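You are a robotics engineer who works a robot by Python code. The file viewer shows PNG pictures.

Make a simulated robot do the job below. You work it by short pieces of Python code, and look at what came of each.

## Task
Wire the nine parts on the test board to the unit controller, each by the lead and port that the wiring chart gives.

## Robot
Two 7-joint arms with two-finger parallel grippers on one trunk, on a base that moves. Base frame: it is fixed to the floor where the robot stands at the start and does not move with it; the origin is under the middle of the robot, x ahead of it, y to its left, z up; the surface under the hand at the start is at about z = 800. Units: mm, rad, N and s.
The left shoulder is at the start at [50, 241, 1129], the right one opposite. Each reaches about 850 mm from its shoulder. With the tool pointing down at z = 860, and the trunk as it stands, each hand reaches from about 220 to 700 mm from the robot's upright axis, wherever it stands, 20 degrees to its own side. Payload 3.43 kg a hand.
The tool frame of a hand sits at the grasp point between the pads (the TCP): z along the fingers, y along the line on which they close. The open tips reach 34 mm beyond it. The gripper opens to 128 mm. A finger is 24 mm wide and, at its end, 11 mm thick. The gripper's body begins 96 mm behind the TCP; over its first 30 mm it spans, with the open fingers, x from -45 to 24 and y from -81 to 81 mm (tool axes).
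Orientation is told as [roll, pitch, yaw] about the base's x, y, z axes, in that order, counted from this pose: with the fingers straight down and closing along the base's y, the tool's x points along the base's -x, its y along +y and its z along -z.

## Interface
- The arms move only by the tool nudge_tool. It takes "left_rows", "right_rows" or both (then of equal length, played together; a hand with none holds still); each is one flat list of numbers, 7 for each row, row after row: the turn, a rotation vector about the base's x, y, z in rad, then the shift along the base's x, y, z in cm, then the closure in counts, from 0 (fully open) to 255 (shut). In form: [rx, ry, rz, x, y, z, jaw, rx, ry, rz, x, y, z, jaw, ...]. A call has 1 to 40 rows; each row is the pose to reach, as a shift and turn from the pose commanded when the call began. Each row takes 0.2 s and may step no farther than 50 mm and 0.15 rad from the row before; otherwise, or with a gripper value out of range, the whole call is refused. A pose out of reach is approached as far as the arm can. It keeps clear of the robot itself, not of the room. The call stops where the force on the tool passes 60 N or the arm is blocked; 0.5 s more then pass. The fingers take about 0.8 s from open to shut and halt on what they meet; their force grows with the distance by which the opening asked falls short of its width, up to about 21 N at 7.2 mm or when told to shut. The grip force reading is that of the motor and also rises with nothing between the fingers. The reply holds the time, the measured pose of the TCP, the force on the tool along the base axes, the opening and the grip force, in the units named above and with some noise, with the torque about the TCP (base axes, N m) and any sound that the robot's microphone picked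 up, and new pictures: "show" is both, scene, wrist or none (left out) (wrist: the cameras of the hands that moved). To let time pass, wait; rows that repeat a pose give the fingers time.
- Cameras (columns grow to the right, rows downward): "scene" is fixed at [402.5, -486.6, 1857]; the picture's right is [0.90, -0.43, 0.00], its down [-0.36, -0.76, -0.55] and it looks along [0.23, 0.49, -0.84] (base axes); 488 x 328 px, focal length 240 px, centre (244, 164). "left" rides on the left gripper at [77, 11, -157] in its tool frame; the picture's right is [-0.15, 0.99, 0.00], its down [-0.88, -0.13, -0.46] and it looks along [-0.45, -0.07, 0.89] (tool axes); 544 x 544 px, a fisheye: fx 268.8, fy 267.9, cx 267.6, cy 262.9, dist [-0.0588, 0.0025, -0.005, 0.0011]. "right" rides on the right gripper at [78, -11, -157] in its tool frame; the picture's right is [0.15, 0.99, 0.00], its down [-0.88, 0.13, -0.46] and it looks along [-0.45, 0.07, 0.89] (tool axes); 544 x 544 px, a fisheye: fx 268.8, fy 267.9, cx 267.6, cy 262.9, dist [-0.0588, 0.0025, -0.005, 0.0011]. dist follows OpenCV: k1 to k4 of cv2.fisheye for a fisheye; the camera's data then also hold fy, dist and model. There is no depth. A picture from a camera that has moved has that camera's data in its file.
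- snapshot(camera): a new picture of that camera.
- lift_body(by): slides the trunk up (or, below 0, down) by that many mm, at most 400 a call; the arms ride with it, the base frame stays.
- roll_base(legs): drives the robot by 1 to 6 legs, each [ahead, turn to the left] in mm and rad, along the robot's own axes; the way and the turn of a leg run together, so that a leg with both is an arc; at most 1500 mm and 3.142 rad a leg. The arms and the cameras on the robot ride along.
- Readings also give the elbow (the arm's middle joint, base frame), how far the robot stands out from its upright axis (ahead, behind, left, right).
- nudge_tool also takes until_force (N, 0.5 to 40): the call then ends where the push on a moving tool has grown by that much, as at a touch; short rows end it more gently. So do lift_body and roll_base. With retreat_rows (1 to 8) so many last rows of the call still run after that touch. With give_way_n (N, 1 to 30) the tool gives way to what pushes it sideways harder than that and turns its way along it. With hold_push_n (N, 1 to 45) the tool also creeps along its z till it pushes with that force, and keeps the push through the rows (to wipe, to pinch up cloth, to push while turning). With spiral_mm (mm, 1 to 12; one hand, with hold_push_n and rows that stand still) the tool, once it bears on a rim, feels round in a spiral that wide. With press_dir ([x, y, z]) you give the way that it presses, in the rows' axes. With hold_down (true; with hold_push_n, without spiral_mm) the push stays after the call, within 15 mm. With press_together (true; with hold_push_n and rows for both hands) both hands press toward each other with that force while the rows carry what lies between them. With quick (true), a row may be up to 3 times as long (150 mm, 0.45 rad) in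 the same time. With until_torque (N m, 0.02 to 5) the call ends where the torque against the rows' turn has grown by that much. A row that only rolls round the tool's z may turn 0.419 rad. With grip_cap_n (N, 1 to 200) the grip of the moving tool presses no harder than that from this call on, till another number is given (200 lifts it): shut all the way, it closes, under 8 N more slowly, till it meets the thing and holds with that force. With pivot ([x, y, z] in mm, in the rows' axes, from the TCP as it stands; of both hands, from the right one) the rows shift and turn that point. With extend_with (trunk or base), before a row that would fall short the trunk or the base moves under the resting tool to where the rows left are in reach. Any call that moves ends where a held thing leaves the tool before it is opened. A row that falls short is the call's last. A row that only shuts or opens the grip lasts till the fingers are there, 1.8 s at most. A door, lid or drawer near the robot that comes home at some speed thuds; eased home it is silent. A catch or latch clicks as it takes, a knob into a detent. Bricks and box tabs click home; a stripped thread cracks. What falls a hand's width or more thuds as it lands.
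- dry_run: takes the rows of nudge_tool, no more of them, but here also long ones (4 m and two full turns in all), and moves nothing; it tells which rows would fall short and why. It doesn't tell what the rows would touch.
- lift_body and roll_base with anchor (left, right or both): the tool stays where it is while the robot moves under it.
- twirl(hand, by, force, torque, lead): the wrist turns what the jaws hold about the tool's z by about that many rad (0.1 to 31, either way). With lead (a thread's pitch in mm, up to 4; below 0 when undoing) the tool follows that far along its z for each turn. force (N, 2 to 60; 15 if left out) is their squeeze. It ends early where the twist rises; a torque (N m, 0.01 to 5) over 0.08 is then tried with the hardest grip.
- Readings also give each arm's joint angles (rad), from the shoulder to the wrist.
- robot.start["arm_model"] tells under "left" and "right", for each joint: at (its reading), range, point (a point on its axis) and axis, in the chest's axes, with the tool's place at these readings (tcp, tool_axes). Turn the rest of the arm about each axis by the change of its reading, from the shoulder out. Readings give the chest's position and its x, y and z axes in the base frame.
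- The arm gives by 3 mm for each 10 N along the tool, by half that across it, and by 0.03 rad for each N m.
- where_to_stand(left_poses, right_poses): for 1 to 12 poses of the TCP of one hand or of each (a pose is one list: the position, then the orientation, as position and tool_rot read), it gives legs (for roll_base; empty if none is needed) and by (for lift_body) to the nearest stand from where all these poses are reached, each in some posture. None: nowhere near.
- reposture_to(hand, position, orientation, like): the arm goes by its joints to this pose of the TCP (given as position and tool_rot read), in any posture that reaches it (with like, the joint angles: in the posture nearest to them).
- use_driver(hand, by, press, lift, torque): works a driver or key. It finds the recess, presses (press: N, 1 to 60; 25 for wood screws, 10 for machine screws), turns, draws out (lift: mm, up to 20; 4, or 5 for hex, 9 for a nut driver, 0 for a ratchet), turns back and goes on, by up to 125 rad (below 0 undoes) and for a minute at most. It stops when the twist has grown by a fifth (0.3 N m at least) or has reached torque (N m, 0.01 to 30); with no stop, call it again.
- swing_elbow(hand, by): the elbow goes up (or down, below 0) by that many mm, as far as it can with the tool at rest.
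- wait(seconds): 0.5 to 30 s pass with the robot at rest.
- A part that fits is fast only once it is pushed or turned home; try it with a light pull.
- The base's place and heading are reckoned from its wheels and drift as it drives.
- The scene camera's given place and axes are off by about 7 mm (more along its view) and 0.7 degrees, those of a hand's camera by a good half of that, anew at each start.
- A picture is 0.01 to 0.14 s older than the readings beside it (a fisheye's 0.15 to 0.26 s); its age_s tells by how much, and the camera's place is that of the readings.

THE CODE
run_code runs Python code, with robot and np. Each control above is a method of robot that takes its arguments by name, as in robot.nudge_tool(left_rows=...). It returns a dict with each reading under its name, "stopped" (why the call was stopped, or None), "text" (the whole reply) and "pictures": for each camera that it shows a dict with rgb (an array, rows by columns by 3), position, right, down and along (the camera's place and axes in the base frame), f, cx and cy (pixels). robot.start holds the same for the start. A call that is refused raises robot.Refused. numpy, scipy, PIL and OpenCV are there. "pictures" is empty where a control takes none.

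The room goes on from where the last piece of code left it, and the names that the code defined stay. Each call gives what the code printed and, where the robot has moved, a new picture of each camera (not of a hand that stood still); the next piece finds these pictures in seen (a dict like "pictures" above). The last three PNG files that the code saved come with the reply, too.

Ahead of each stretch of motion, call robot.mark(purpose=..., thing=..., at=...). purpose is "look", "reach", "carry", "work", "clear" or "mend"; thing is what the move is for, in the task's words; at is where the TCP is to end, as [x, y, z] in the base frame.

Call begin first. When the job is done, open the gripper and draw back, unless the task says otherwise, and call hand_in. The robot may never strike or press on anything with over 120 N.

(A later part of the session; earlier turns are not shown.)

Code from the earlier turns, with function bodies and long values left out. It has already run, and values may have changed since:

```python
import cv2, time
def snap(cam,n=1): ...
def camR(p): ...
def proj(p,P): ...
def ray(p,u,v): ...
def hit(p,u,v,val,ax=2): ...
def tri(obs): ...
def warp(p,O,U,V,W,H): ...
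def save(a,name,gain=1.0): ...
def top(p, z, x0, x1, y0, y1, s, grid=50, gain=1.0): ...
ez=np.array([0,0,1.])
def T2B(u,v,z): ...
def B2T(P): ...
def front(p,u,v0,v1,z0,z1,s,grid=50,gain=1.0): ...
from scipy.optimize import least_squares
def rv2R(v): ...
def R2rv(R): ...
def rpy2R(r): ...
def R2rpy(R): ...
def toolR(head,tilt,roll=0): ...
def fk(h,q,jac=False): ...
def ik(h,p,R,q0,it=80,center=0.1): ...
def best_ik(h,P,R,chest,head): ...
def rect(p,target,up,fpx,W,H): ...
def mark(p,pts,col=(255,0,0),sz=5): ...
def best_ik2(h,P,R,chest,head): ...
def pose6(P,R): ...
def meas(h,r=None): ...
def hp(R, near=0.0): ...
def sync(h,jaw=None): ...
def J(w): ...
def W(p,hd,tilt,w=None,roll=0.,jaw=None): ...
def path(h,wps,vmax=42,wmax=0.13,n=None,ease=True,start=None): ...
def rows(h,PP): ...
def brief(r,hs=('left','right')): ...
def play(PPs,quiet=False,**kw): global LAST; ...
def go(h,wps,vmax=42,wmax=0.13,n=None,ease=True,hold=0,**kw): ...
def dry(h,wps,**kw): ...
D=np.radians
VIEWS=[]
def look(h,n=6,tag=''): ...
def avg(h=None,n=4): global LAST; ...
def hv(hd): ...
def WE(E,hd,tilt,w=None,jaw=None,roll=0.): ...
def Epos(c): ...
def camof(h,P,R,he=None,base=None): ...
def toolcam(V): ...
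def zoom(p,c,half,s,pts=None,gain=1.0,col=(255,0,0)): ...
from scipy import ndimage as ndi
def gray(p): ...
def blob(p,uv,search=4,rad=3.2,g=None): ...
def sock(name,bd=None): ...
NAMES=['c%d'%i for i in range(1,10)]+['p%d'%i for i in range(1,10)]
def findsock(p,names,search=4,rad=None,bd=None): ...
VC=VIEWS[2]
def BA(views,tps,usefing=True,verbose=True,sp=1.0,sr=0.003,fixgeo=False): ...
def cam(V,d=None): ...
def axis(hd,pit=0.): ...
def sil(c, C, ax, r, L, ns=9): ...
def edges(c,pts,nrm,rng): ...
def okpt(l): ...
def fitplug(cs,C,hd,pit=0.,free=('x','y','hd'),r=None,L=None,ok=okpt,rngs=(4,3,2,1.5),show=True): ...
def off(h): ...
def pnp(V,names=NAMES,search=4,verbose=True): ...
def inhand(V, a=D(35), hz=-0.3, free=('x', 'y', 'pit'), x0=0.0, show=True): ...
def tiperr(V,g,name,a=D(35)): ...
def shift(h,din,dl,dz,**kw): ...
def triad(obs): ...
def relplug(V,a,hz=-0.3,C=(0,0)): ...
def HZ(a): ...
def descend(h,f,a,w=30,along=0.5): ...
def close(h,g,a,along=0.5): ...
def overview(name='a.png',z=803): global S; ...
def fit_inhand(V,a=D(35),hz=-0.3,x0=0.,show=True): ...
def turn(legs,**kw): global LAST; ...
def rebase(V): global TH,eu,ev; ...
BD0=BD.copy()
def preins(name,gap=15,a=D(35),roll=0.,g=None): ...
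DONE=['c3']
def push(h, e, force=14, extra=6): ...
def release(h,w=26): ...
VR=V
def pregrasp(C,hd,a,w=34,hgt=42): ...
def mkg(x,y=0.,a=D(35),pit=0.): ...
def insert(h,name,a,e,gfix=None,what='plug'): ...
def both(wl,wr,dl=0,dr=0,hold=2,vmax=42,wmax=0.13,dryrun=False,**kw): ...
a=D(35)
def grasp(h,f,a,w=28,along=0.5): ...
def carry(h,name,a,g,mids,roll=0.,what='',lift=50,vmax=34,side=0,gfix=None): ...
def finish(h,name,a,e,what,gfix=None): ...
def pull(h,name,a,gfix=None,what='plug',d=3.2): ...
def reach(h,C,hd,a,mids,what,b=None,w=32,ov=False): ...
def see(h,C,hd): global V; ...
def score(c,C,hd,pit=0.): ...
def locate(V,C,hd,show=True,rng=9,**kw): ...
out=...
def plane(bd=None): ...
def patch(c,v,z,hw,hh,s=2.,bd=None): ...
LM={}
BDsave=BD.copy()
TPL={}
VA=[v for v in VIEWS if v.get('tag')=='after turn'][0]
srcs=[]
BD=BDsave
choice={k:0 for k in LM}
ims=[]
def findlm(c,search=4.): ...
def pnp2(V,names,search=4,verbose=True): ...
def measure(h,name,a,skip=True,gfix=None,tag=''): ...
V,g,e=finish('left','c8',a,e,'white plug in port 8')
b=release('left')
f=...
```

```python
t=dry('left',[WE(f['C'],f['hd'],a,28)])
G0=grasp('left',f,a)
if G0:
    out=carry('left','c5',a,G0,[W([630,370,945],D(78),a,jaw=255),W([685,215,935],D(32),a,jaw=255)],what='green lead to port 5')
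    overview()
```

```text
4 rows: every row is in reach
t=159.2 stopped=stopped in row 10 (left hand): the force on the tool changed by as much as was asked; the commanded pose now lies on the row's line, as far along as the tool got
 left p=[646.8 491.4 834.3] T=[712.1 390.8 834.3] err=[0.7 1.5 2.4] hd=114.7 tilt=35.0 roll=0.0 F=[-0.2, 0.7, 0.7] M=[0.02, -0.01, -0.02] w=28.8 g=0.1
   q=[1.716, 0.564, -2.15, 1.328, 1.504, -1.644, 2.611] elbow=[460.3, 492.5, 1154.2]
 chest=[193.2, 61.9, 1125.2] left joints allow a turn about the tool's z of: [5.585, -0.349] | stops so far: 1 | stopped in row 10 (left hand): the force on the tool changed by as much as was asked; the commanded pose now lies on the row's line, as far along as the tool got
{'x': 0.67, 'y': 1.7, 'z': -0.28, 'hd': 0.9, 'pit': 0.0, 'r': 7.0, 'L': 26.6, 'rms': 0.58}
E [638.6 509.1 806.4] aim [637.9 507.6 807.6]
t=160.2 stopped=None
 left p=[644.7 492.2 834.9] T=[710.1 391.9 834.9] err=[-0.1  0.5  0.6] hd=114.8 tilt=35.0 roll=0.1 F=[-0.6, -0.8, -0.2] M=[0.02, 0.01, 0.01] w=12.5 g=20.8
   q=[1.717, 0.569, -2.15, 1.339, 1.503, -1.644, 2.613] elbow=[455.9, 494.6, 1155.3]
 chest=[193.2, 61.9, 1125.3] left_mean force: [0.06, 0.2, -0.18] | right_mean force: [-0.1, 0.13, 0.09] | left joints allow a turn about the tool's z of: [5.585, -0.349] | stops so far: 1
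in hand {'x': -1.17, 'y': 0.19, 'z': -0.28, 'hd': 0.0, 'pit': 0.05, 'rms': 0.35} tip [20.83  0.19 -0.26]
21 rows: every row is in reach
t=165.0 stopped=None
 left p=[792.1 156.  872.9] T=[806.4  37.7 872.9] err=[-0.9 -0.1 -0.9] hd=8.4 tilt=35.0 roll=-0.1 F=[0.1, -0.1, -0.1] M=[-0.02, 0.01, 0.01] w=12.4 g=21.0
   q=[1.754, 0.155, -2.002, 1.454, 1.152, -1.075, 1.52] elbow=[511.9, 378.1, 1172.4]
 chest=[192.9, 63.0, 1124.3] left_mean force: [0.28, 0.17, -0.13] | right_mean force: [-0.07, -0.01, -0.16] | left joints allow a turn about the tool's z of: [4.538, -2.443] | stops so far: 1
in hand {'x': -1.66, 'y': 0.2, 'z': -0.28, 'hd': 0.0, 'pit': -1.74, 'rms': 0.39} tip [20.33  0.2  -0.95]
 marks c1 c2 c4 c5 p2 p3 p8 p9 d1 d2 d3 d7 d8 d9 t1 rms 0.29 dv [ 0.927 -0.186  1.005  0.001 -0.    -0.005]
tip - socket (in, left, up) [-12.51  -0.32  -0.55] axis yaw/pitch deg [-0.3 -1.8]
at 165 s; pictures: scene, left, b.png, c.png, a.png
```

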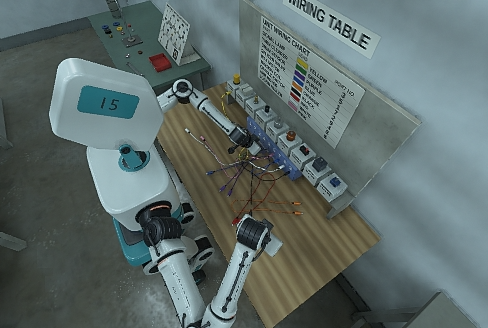

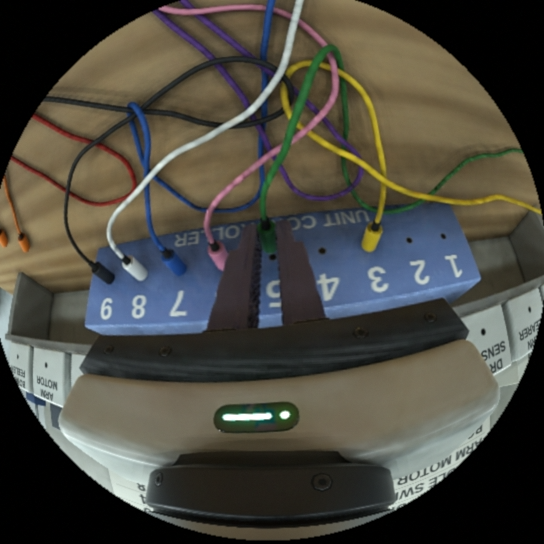

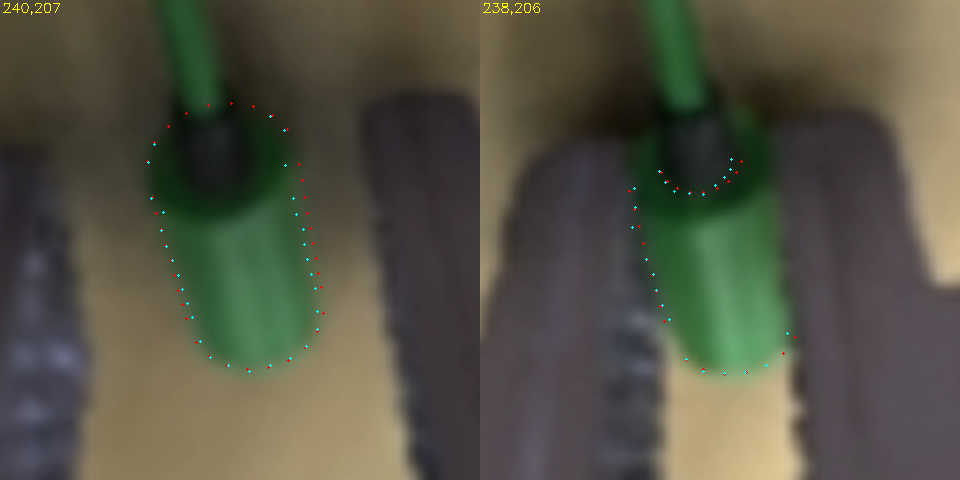

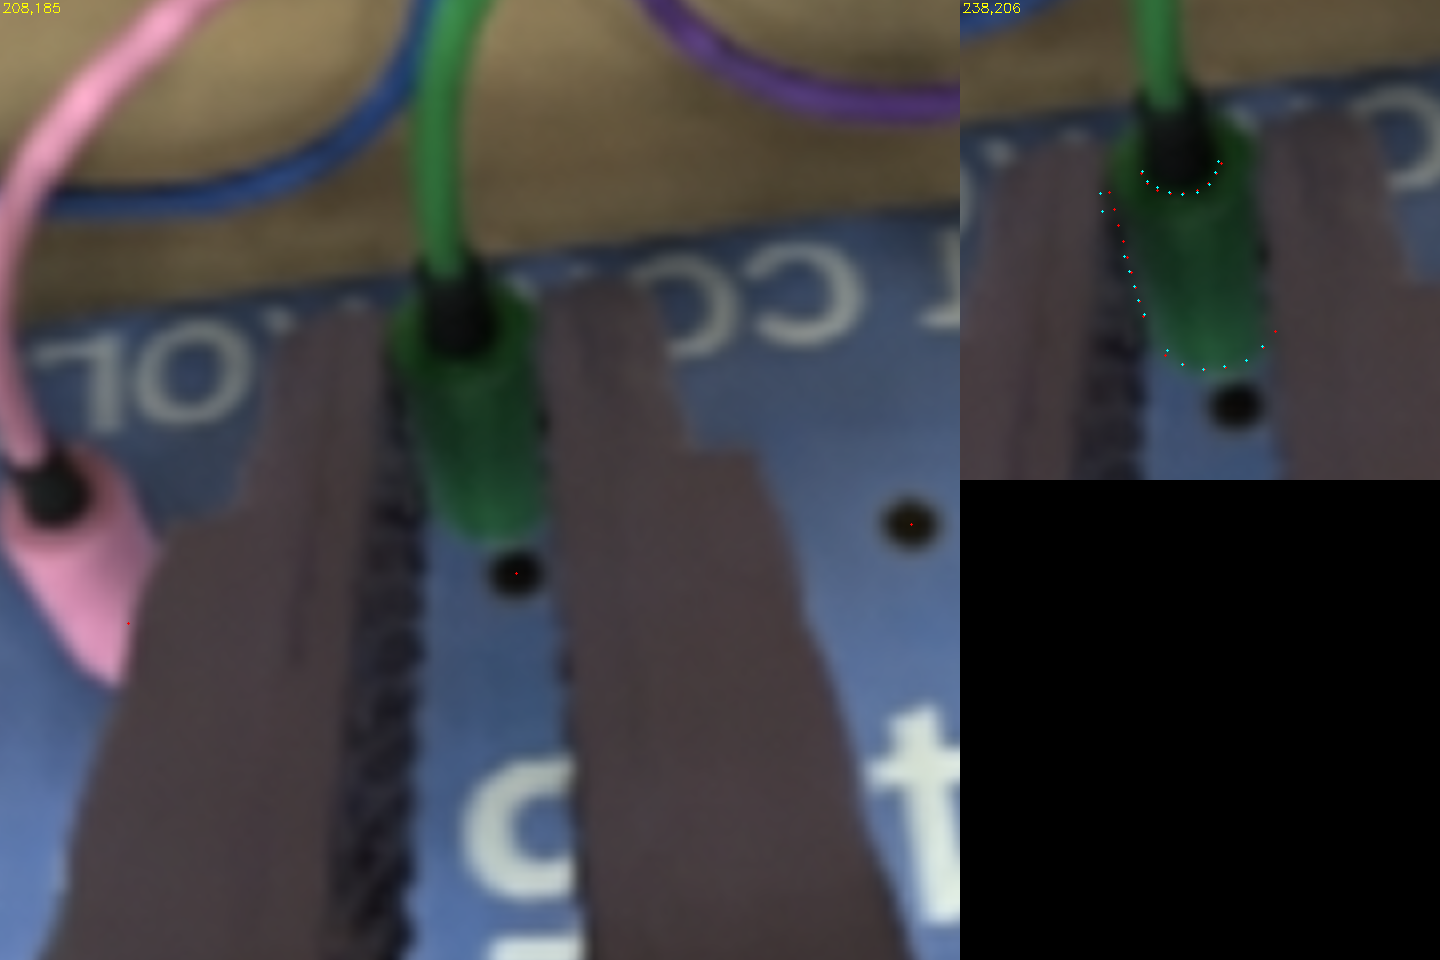

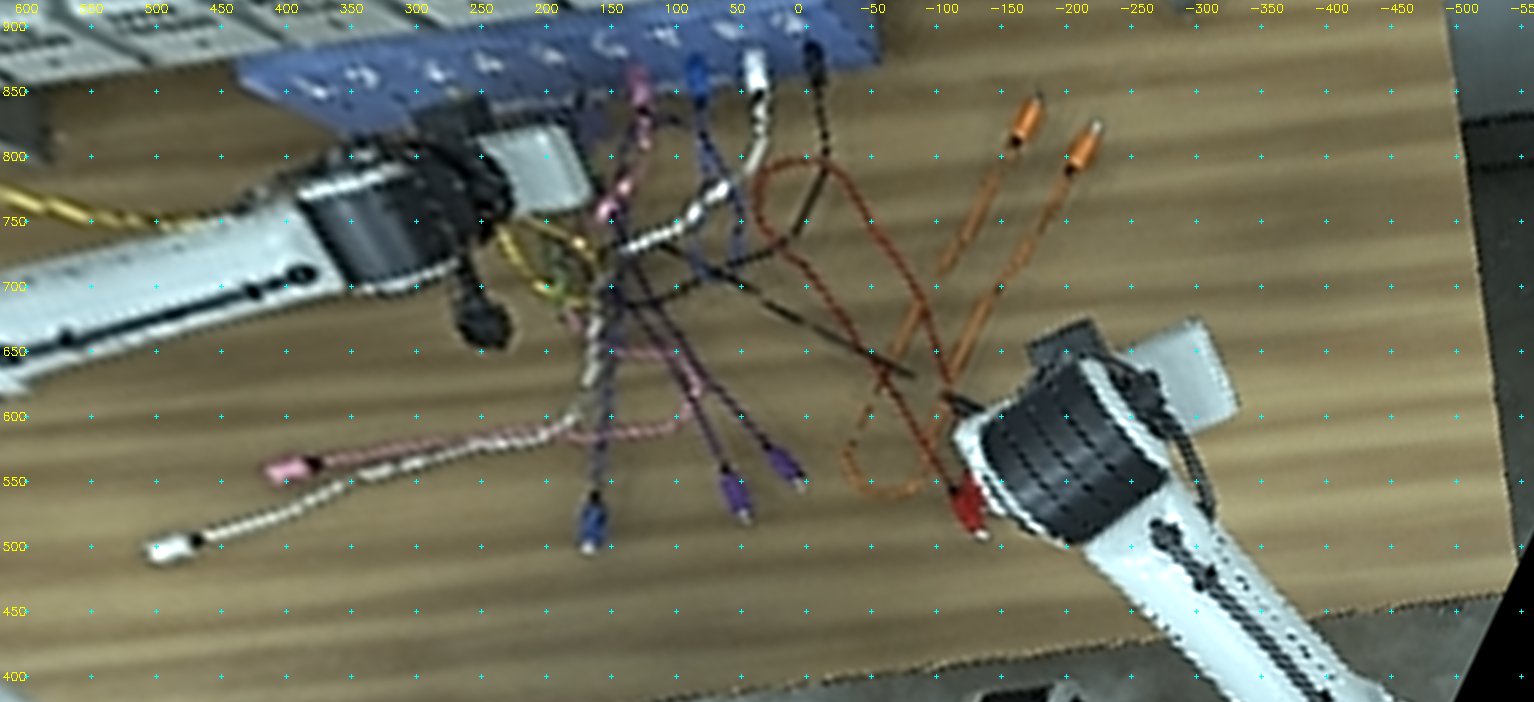

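```python
Sx=snap('scene',16)
def up(p,u,v0,v1,z0,z1,s,e1=None):
    e1=hv(0.132); e2=hv(0.132+np.pi/2)
    return warp(p,e1*u+e2*v1+ez*z1,-e2/s,-ez/s,int((v1-v0)*s),int((z1-z0)*s))
A=up(Sx,980,-215,-125,1190,1320,6); B=up(VC,975,-215,-125,1195,1325,6)
def norm(a):
    g=a.mean(2); lo,hi=np.percentile(g,1),np.percentile(g,90); return np.clip((g-lo)/(hi-lo),0,1)*255
raw=cv2.resize(Sx['rgb'][88:116,330:352],None,fx=27.86,fy=27.86,interpolation=cv2.INTER_LANCZOS4)[:780]
save(np.hstack([norm(A),norm(B),norm(raw)]),'a.png')
```

```text
at 165 s; pictures: a.png
```

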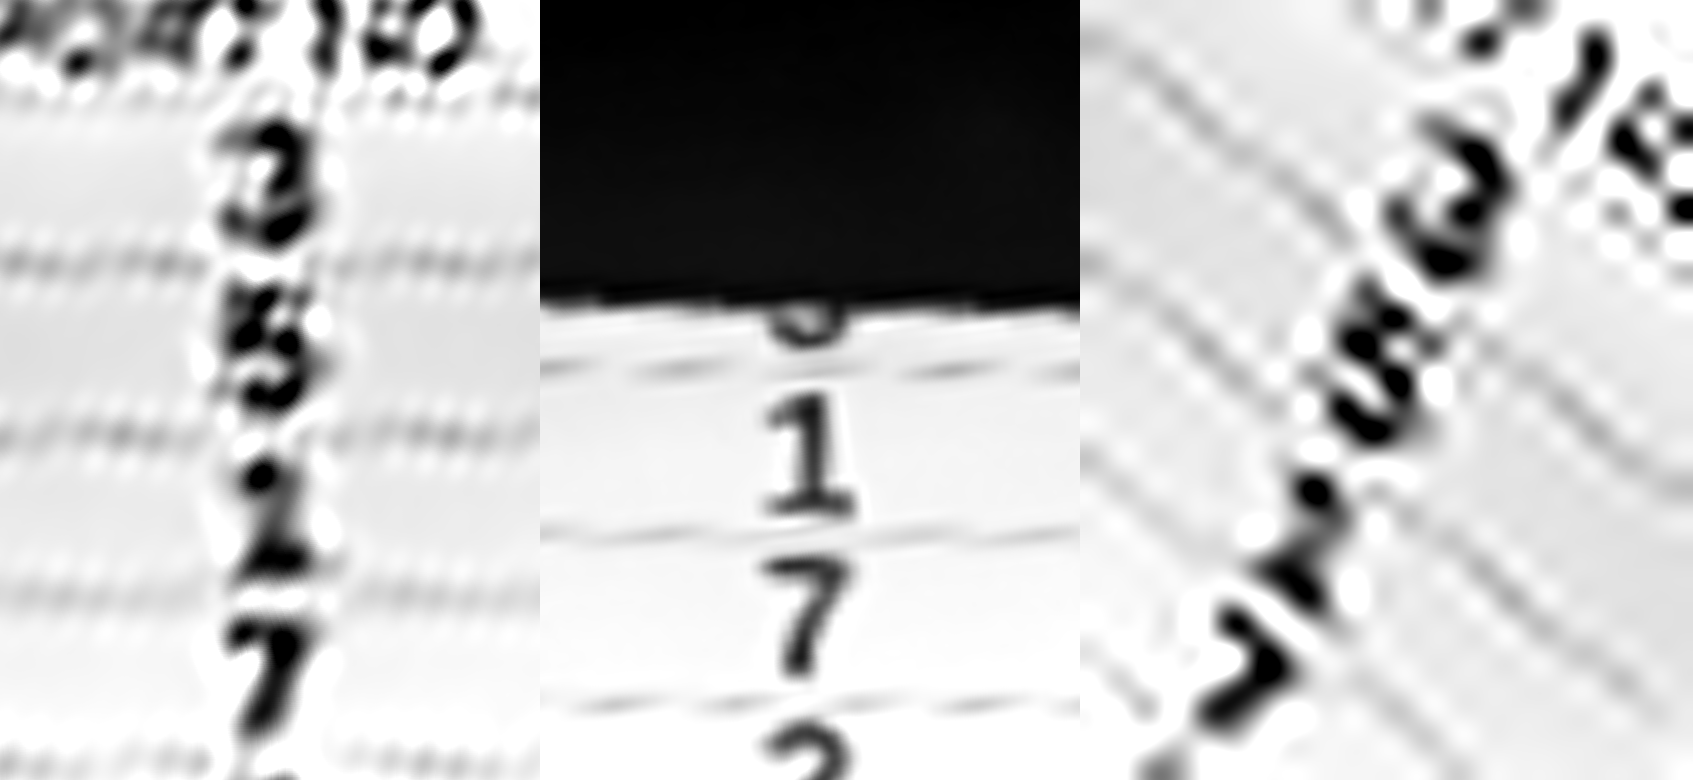

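```python
V,g,e=out
V,g,e=finish('left','c5',a,e,'green plug in port 5')
```

```text
in hand {'x': -1.61, 'y': -0.53, 'z': -0.28, 'hd': 0.0, 'pit': -1.84, 'rms': 0.5} tip [20.38 -0.53 -0.99]
 marks c1 c2 c4 p2 p3 p8 p9 d1 d2 d3 d4 d7 d8 d9 t1 t5 rms 0.30 dv [-0.752 -0.783 -0.324  0.    -0.    -0.004]
tip - socket (in, left, up) [-3.49 -1.27 -0.22] axis yaw/pitch deg [-0.3 -1.9]
t=169.6 stopped=stopped in row 13 (left hand): the force on the tool changed by as much as was asked; the commanded pose now lies on the row's line, as far along as the tool got
 left p=[813.4 158.4 873.5] T=[827.9  36.9 873.5] err=[-8.4 -3.3 -1. ] hd=8.4 tilt=34.4 roll=-0.3 F=[-0.8, 1.0, -0.9] M=[-0.01, 0.03, 0.01] w=12.4 g=20.6
   q=[1.726, 0.14, -1.979, 1.353, 1.187, -1.059, 1.431] elbow=[513.5, 371.6, 1167.0]
 chest=[192.9, 63.0, 1124.3] left joints allow a turn about the tool's z of: [4.538, -2.443] | heard: snap | stops so far: 1 | stopped in row 13 (left hand): the force on the tool changed by as much as was asked; the commanded pose now lies on the row's line, as far along as the tool got
in hand {'x': -1.33, 'y': -0.07, 'z': -0.28, 'hd': 0.0, 'pit': -1.16, 'rms': 0.53} tip [20.66 -0.07 -0.73]
 marks c1 c2 c4 p3 p8 d1 d2 d3 d7 d8 d9 t1 t5 rms 0.31 dv [-0.563  0.739  0.759 -0.001  0.001 -0.002]
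tip - socket (in, left, up) [ 7.59 -0.26 -0.4 ] axis yaw/pitch deg [-0.2 -1.8]
pull: force along pin 3.6 N, side -2.0, up -3.1 []
in hand {'x': -1.01, 'y': -0.88, 'z': -0.28, 'hd': 0.0, 'pit': -1.25, 'rms': 0.44} tip [20.98 -0.88 -0.76]
 marks c1 c2 c4 p3 p8 d1 d2 d3 d4 d7 d8 d9 t1 t5 rms 0.31 dv [-0.561  0.776  0.843  0.     0.    -0.004]
tip - socket (in, left, up) [ 7.89 -1.04 -0.16] axis yaw/pitch deg [-0.4 -1.2]
DONE ['c3', 'p1', 'c9', 'c7', 'c6', 'c8', 'c5']
at 171 s; pictures: scene, left, c.png
```

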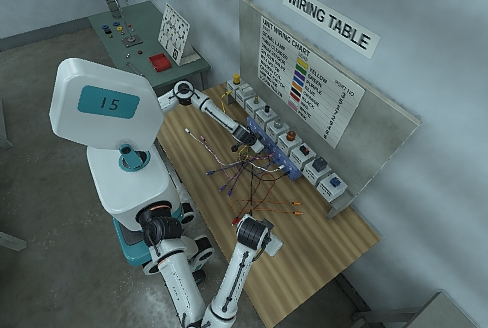

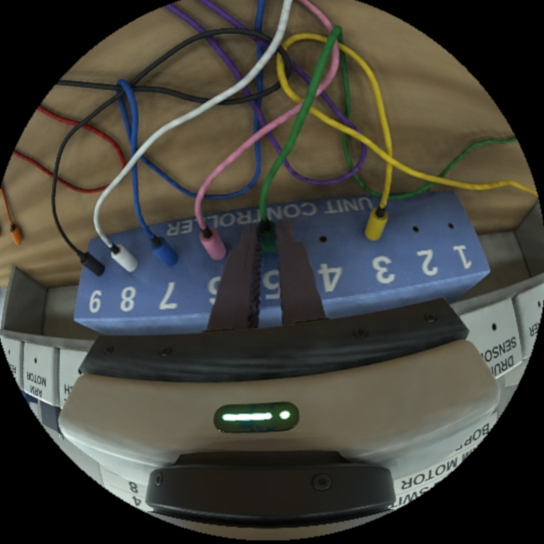

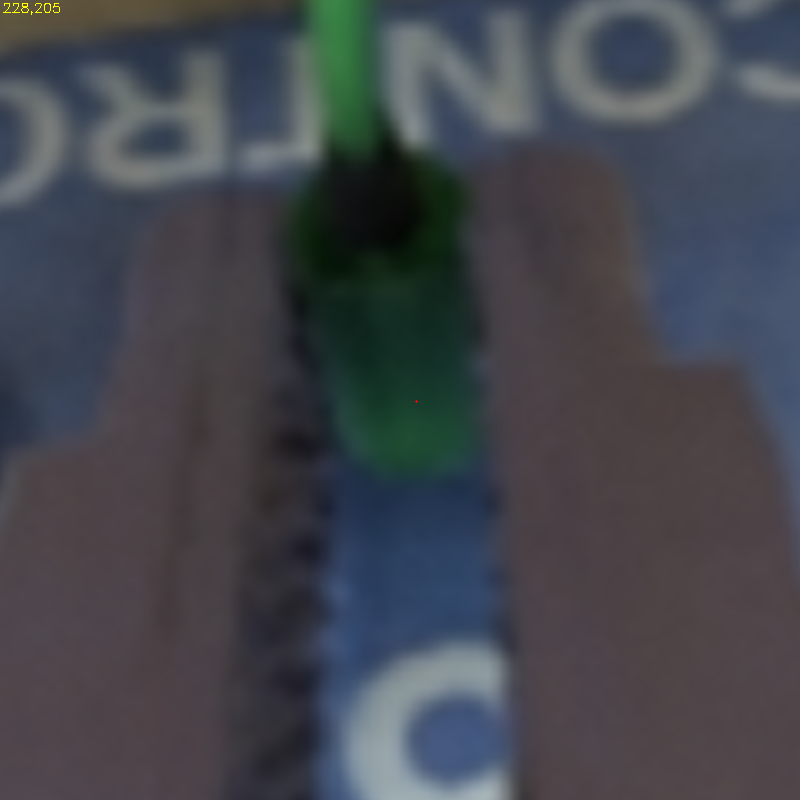

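```python
YC={'left':0.25,'right':-0.15}
_fi=fit_inhand
def fit_inhand(V,a=D(35),hz=-0.3,x0=0.,show=True):
    g=_fi(V,a,hz,x0,show)
    g['tip'][1]=YC[V['hand']]+0.3*np.clip(g['y']-YC[V['hand']],-0.5,0.5)
    return g
b=release('left')
f=reach('left',[545,58],D(-158),a,[W([690,130,1000],D(-35),D(30),32),W([600,90,960],D(-115),D(32),32)],'purple lead, first plug',b)
```

```text
opened 26.5 [-0.5, -0.7, -0.2]
28 rows: every row is in reach
t=177.2 stopped=None
 left p=[577.8  73.1 878.6] T=[582.3 -12.8 878.6] err=[1.7 2.6 1.7] hd=-158.0 tilt=35.0 roll=-0.3 F=[-0.3, 0.1, 0.2] M=[0.02, -0.02, -0.01] w=32.4 g=0.1
   q=[1.473, 0.099, -1.574, 1.194, 2.08, -1.656, -1.772] elbow=[517.1, 357.6, 1090.0]
 chest=[192.5, 63.1, 1118.1] left_mean force: [-0.07, 0.15, 0.06] | right_mean force: [0.02, 0.27, 0.39] | left joints allow a turn about the tool's z of: [1.222, -5.061] | stops so far: 1
{'x': 541.76, 'y': 60.19, 'z': 807.0, 'hd': -156.75, 'pit': 0.0, 'r': 7.0, 'L': 26.6, 'rms': 0.41}
at 177 s; pictures: scene, left, b.png, c.png, a.png
```

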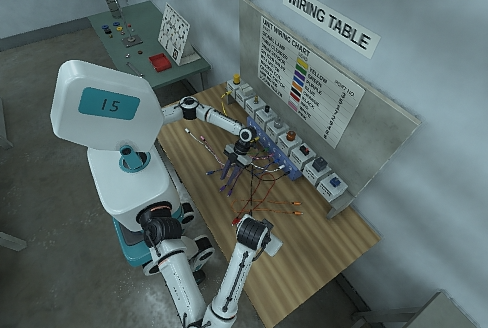

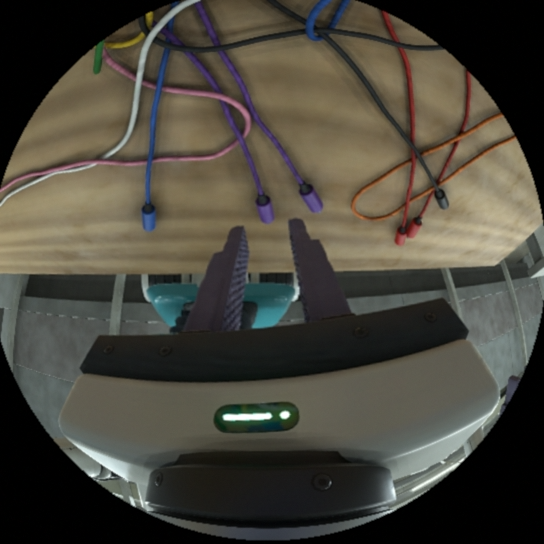

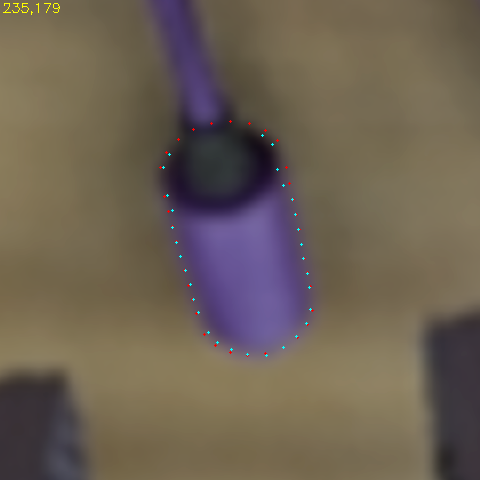

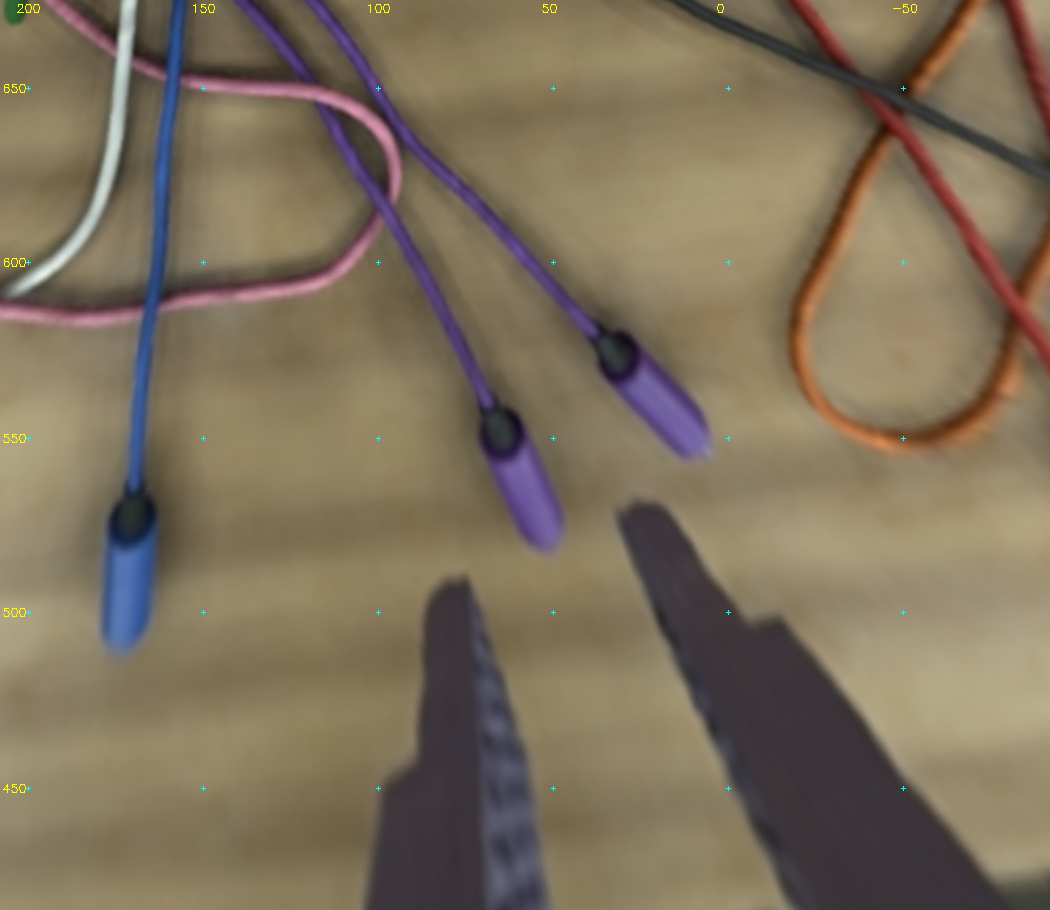

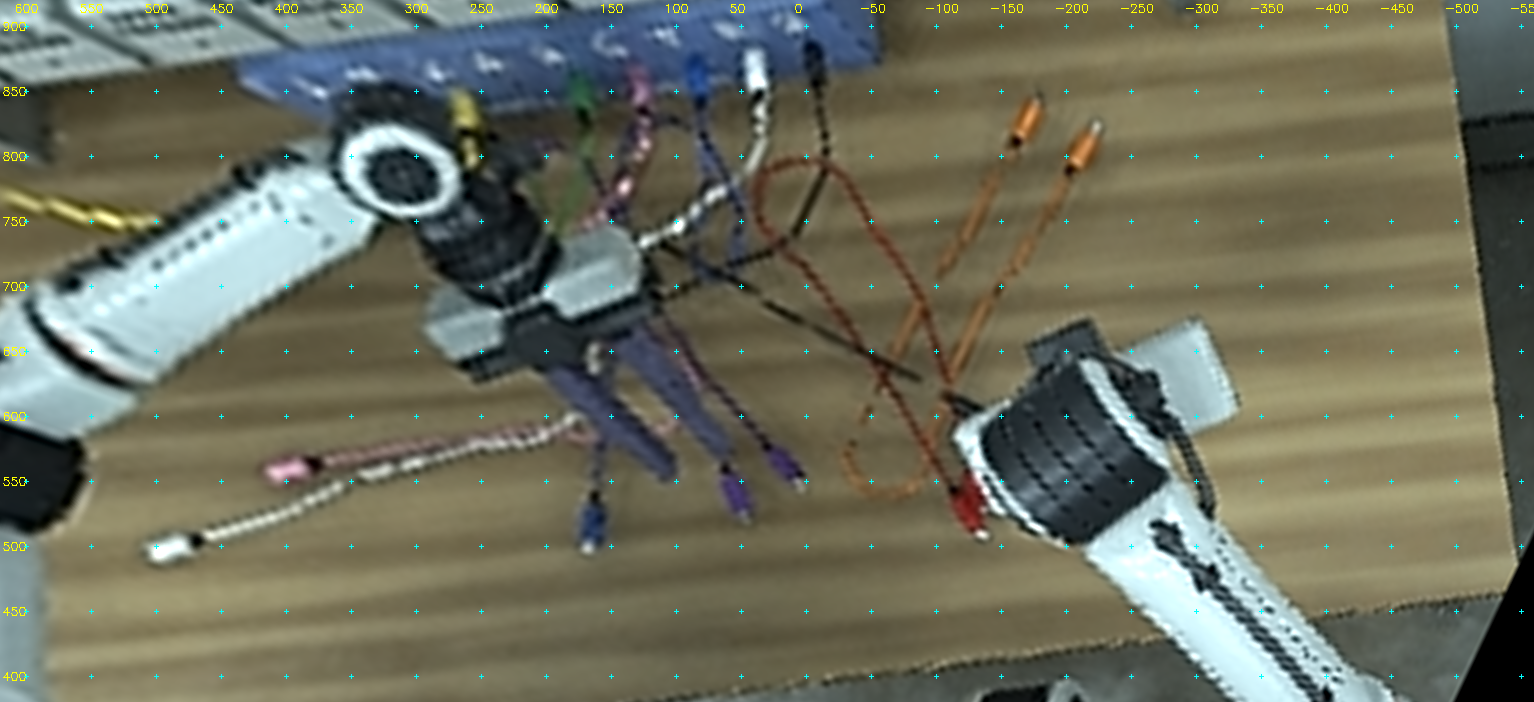

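```python
G0=grasp('left',f,a)
if G0:
    out=carry('left','c1',a,G0,[W([600,140,925],D(-100),a,jaw=255),W([665,255,920],D(-35),a,jaw=255)],what='purple lead to port 1')
    overview()
```

```text
t=181.2 stopped=stopped in row 9 (left hand): the force on the tool changed by as much as was asked; the commanded pose now lies on the row's line, as far along as the tool got
 left p=[561.   68.3 834.3] T=[564.9 -15.  834.3] err=[1.8 0.6 2.4] hd=-156.6 tilt=35.0 roll=-0.3 F=[0.4, -0.2, 0.6] M=[0.01, -0.04, -0.05] w=28.5 g=0.1
   q=[1.389, 0.127, -1.6, 1.267, 2.016, -1.569, -1.742] elbow=[513.7, 365.8, 1064.3]
 chest=[192.5, 63.1, 1118.1] left joints allow a turn about the tool's z of: [1.222, -5.061] | stops so far: 1 | stopped in row 9 (left hand): the force on the tool changed by as much as was asked; the commanded pose now lies on the row's line, as far along as the tool got
{'x': 1.97, 'y': 2.11, 'z': -0.28, 'hd': 1.13, 'pit': 0.0, 'r': 7.0, 'L': 26.6, 'rms': 0.48}
E [543.1  60.6 806.4] aim [541.3  60.  807.6]
t=182.3 stopped=None
 left p=[558.1  65.3 834.9] T=[561.6 -17.6 834.9] err=[-1.5 -0.1  0.6] hd=-156.6 tilt=35.0 roll=-0.3 F=[-0.5, -0.2, -0.7] M=[0.01, -0.02, 0.01] w=12.8 g=20.7
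   q=[1.389, 0.12, -1.599, 1.265, 2.016, -1.567, -1.735] elbow=[512.8, 364.4, 1060.9]
 chest=[192.5, 63.1, 1118.1] left_mean force: [0.2, 0.22, -0.36] | right_mean force: [0.03, -0.37, 0.31] | left joints allow a turn about the tool's z of: [1.222, -5.061] | stops so far: 1
in hand {'x': -0.06, 'y': 0.37, 'z': -0.28, 'hd': 0.0, 'pit': -1.3, 'rms': 0.37} tip [21.93  0.37 -0.78]
29 rows: every row is in reach
t=188.4 stopped=None
 left p=[765.5 331.1 874.4] T=[805.9 214.8 874.4] err=[-0.5  1.1  0.6] hd=8.3 tilt=34.9 roll=-0.1 F=[-1.1, -1.0, -0.4] M=[0.0, 0.02, 0.02] w=12.9 g=20.5
   q=[1.564, 0.733, -1.712, 1.752, 0.97, -1.152, 1.203] elbow=[433.7, 529.8, 1111.6]
 chest=[194.2, 61.4, 1115.4] left_mean force: [-0.33, -0.31, -0.33] | right_mean force: [0.05, 0.12, 0.23] | left joints allow a turn about the tool's z of: [4.538, -3.142] | stops so far: 1
in hand {'x': -0.64, 'y': -0.59, 'z': -0.28, 'hd': 0.0, 'pit': -3.6, 'rms': 0.38} tip [21.31 -0.59 -1.66]
 marks c1 c4 p6 p7 d3 d4 d5 d6 l6 d7 d8 d9 rms 0.17 dv [-1.549 -0.474  0.161  0.001 -0.    -0.002]
tip - socket (in, left, up) [-14.58   0.79  -0.64] axis yaw/pitch deg [-0.3 -3.7]
at 188 s; pictures: scene, left, b.png, c.png, a.png
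```

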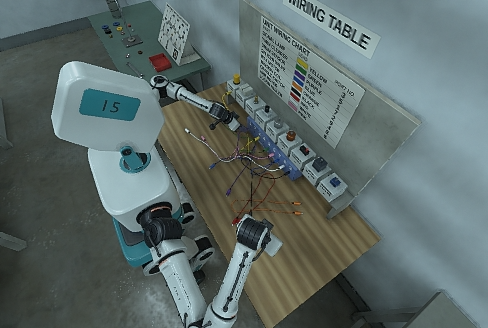

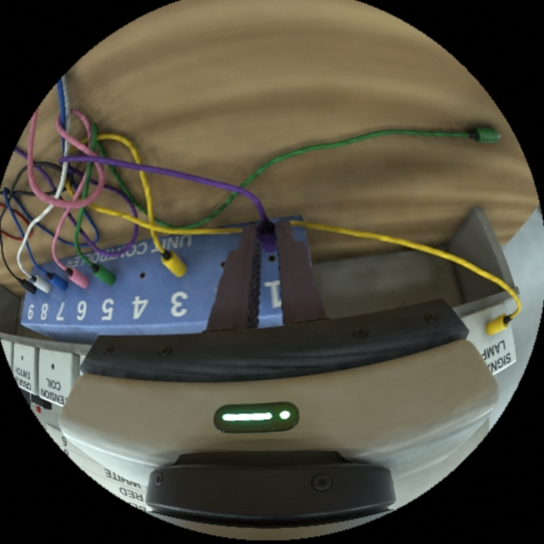

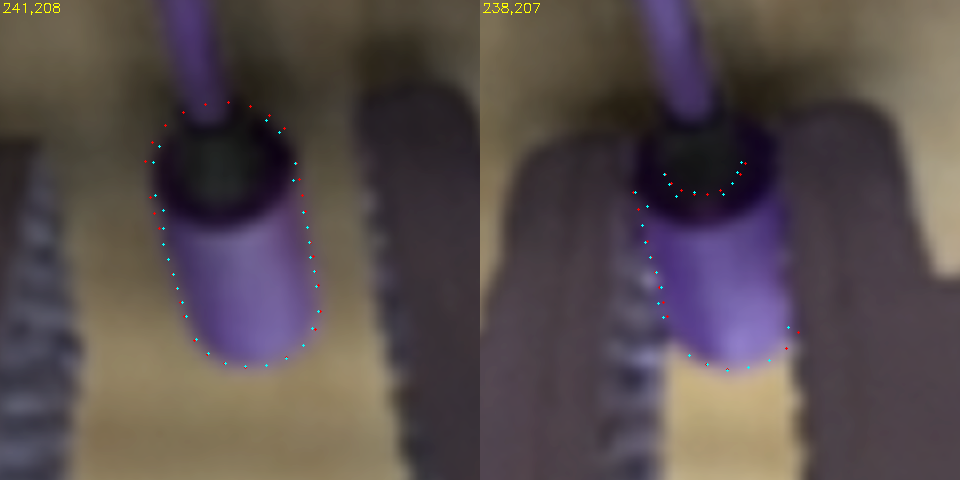

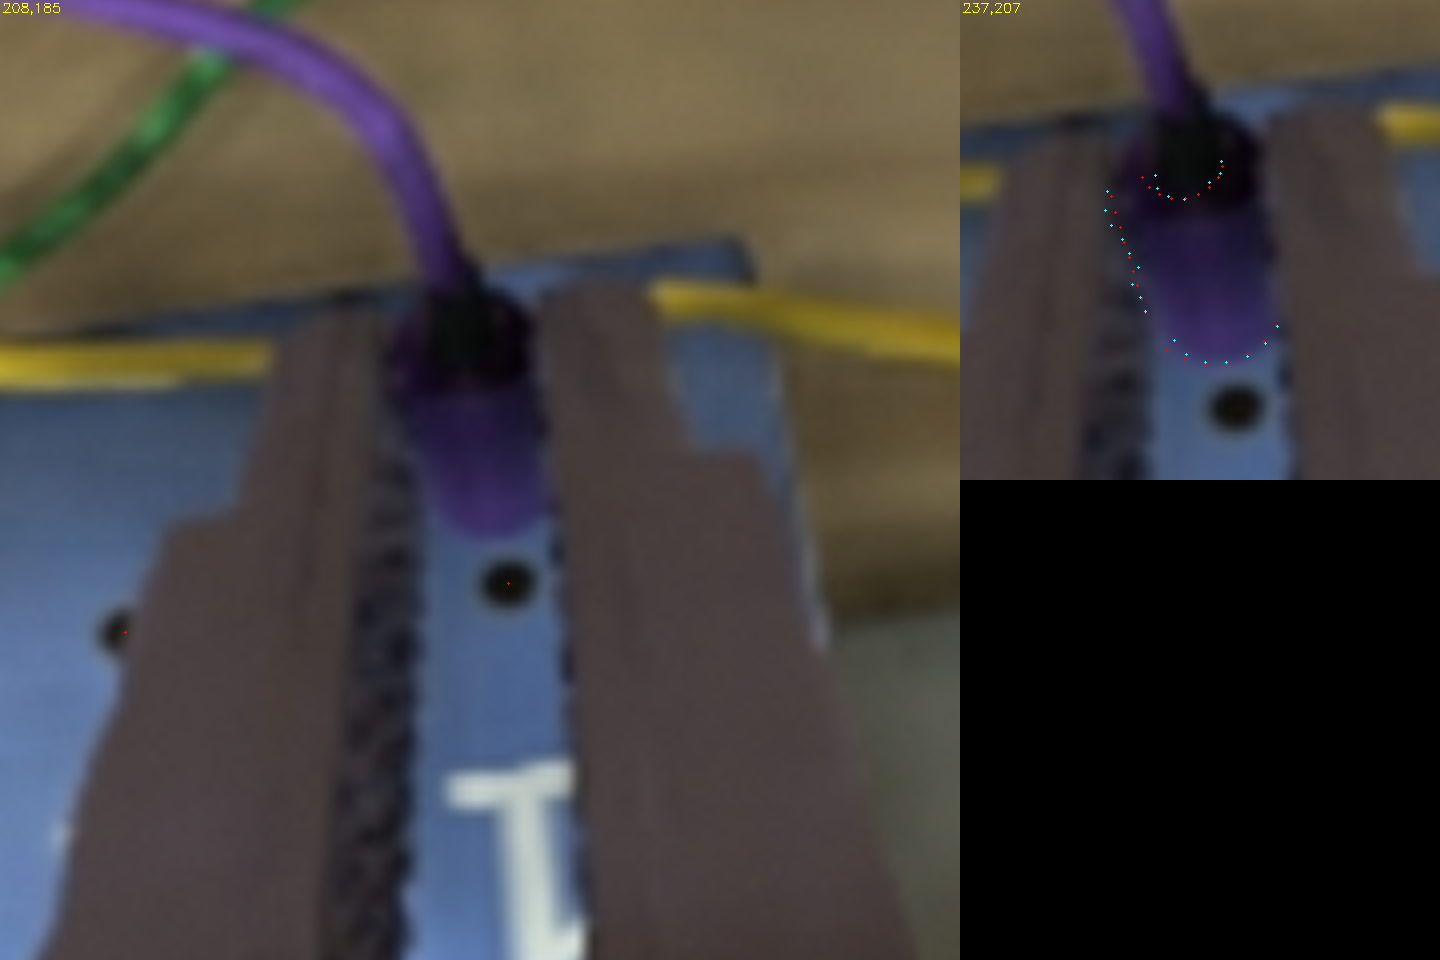

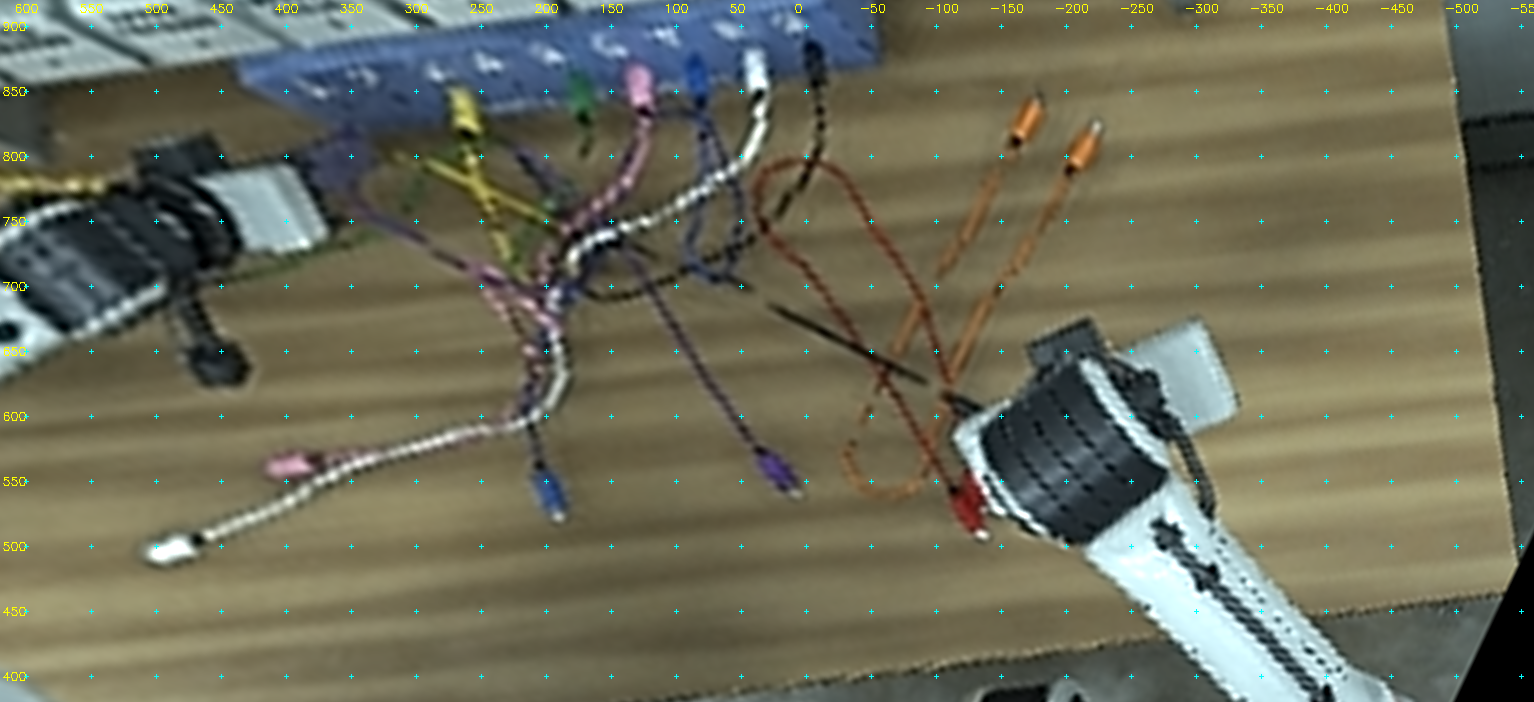

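```python
V,g,e=out
gk=mkg(-0.4,0.15,a,D(-1.7)); e=tiperr(V,gk,'c1')
V,g,e=finish('left','c1',a,e,'purple plug in port 1',gk)
```

```text
tip - socket (in, left, up) [-14.3    0.84   0.09] axis yaw/pitch deg [-0.3 -1.8]
 marks c2 c4 p6 p7 l1 d3 d4 d5 d6 d7 d8 d9 rms 0.17 dv [-0.452  1.09   0.315  0.001 -0.001 -0.003]
tip - socket (in, left, up) [-1.84 -0.5   0.57] axis yaw/pitch deg [-0.3 -1.7]
t=192.7 stopped=stopped in row 12 (left hand): the force on the tool changed by as much as was asked; the commanded pose now lies on the row's line, as far along as the tool got
 left p=[786.1 331.7 874. ] T=[826.4 212.4 874. ] err=[-9.1 -2.2  0.8] hd=8.2 tilt=34.3 roll=-0.2 F=[-3.7, -1.0, 2.7] M=[-0.02, 0.01, 0.03] w=12.8 g=21.2
   q=[1.566, 0.688, -1.714, 1.641, 1.016, -1.119, 1.138] elbow=[439.8, 519.7, 1111.4]
 chest=[192.8, 62.7, 1117.6] left joints allow a turn about the tool's z of: [4.363, -3.142] | heard: snap | stops so far: 1 | stopped in row 12 (left hand): the force on the tool changed by as much as was asked; the commanded pose now lies on the row's line, as far along as the tool got
 marks c2 c4 p6 p7 d3 d4 d5 d6 d7 d8 t2 rms 0.23 dv [ 0.088  1.49   0.998  0.001  0.001 -0.001]
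tip - socket (in, left, up) [7.75 0.02 0.07] axis yaw/pitch deg [-0.3 -2.4]
pull: force along pin 4.6 N, side -1.9, up -1.2 []
 marks c2 c4 p6 p7 d3 d4 d5 d6 d7 d8 rms 0.18 dv [ 0.148  0.25   0.854  0.003  0.001 -0.001]
tip - socket (in, left, up) [7.59 0.11 0.18] axis yaw/pitch deg [-0.4 -1.5]
DONE ['c3', 'p1', 'c9', 'c7', 'c6', 'c8', 'c5', 'c1']
at 194 s; pictures: scene, left, c.png
```

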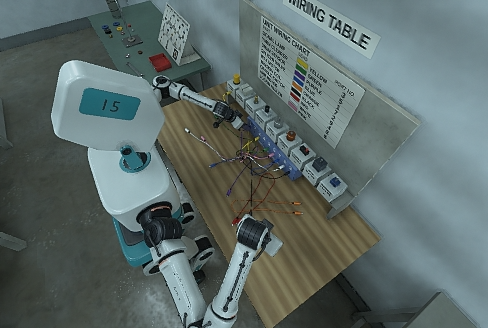

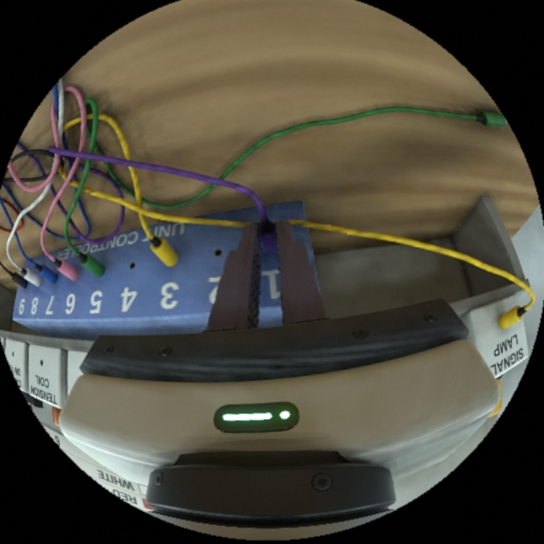

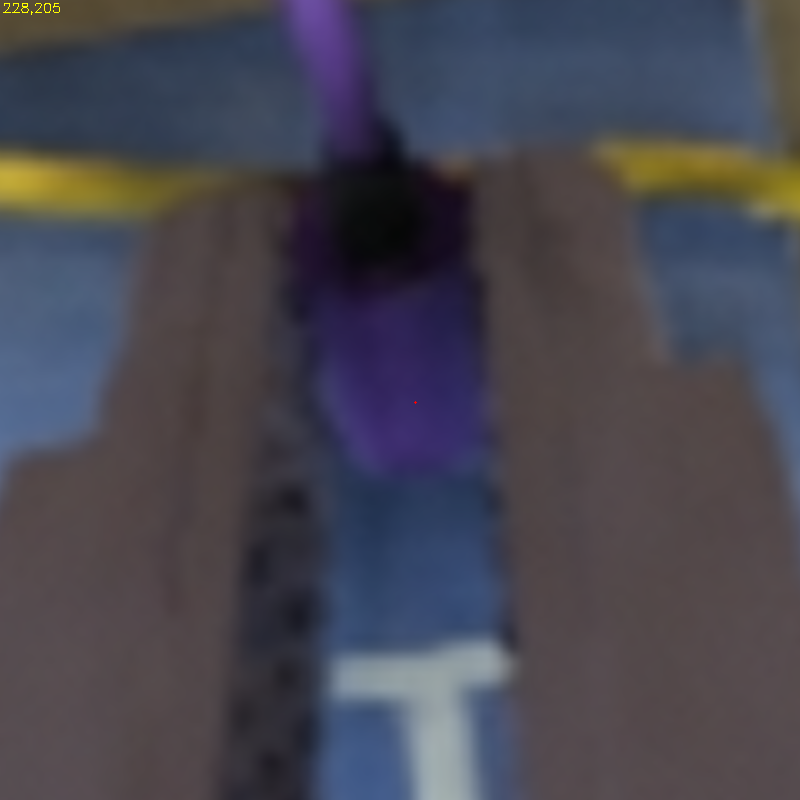

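```python
b=release('left')
f=reach('left',[680,530],D(112),a,[W([700,400,990],D(50),a,32),W([690,465,950],D(98),a,32)],'green lead, second plug',b)
```

```text
opened 25.7 [-0.3, 0.2, 0.3]
19 rows: every row is in reach
t=198.9 stopped=None
 left p=[692.6 499.4 876.1] T=[758.6 392.  876.1] err=[ 0.1  0.5 -0.8] hd=112.3 tilt=35.2 roll=0.0 F=[-0.1, 0.3, 1.0] M=[0.01, -0.04, -0.03] w=31.6 g=0.0
   q=[1.689, 0.51, -1.977, 1.121, 1.41, -1.765, 2.403] elbow=[471.5, 477.8, 1144.7]
 chest=[193.1, 62.9, 1117.5] left_mean force: [-0.29, 0.31, 0.23] | right_mean force: [-0.07, 0.06, -0.08] | left joints allow a turn about the tool's z of: [5.411, -0.524] | stops so far: 1
{'x': 681.06, 'y': 526.41, 'z': 807.0, 'hd': 107.06, 'pit': 0.0, 'r': 7.0, 'L': 26.6, 'rms': 0.55}
at 199 s; pictures: scene, left, b.png, c.png, a.png
```

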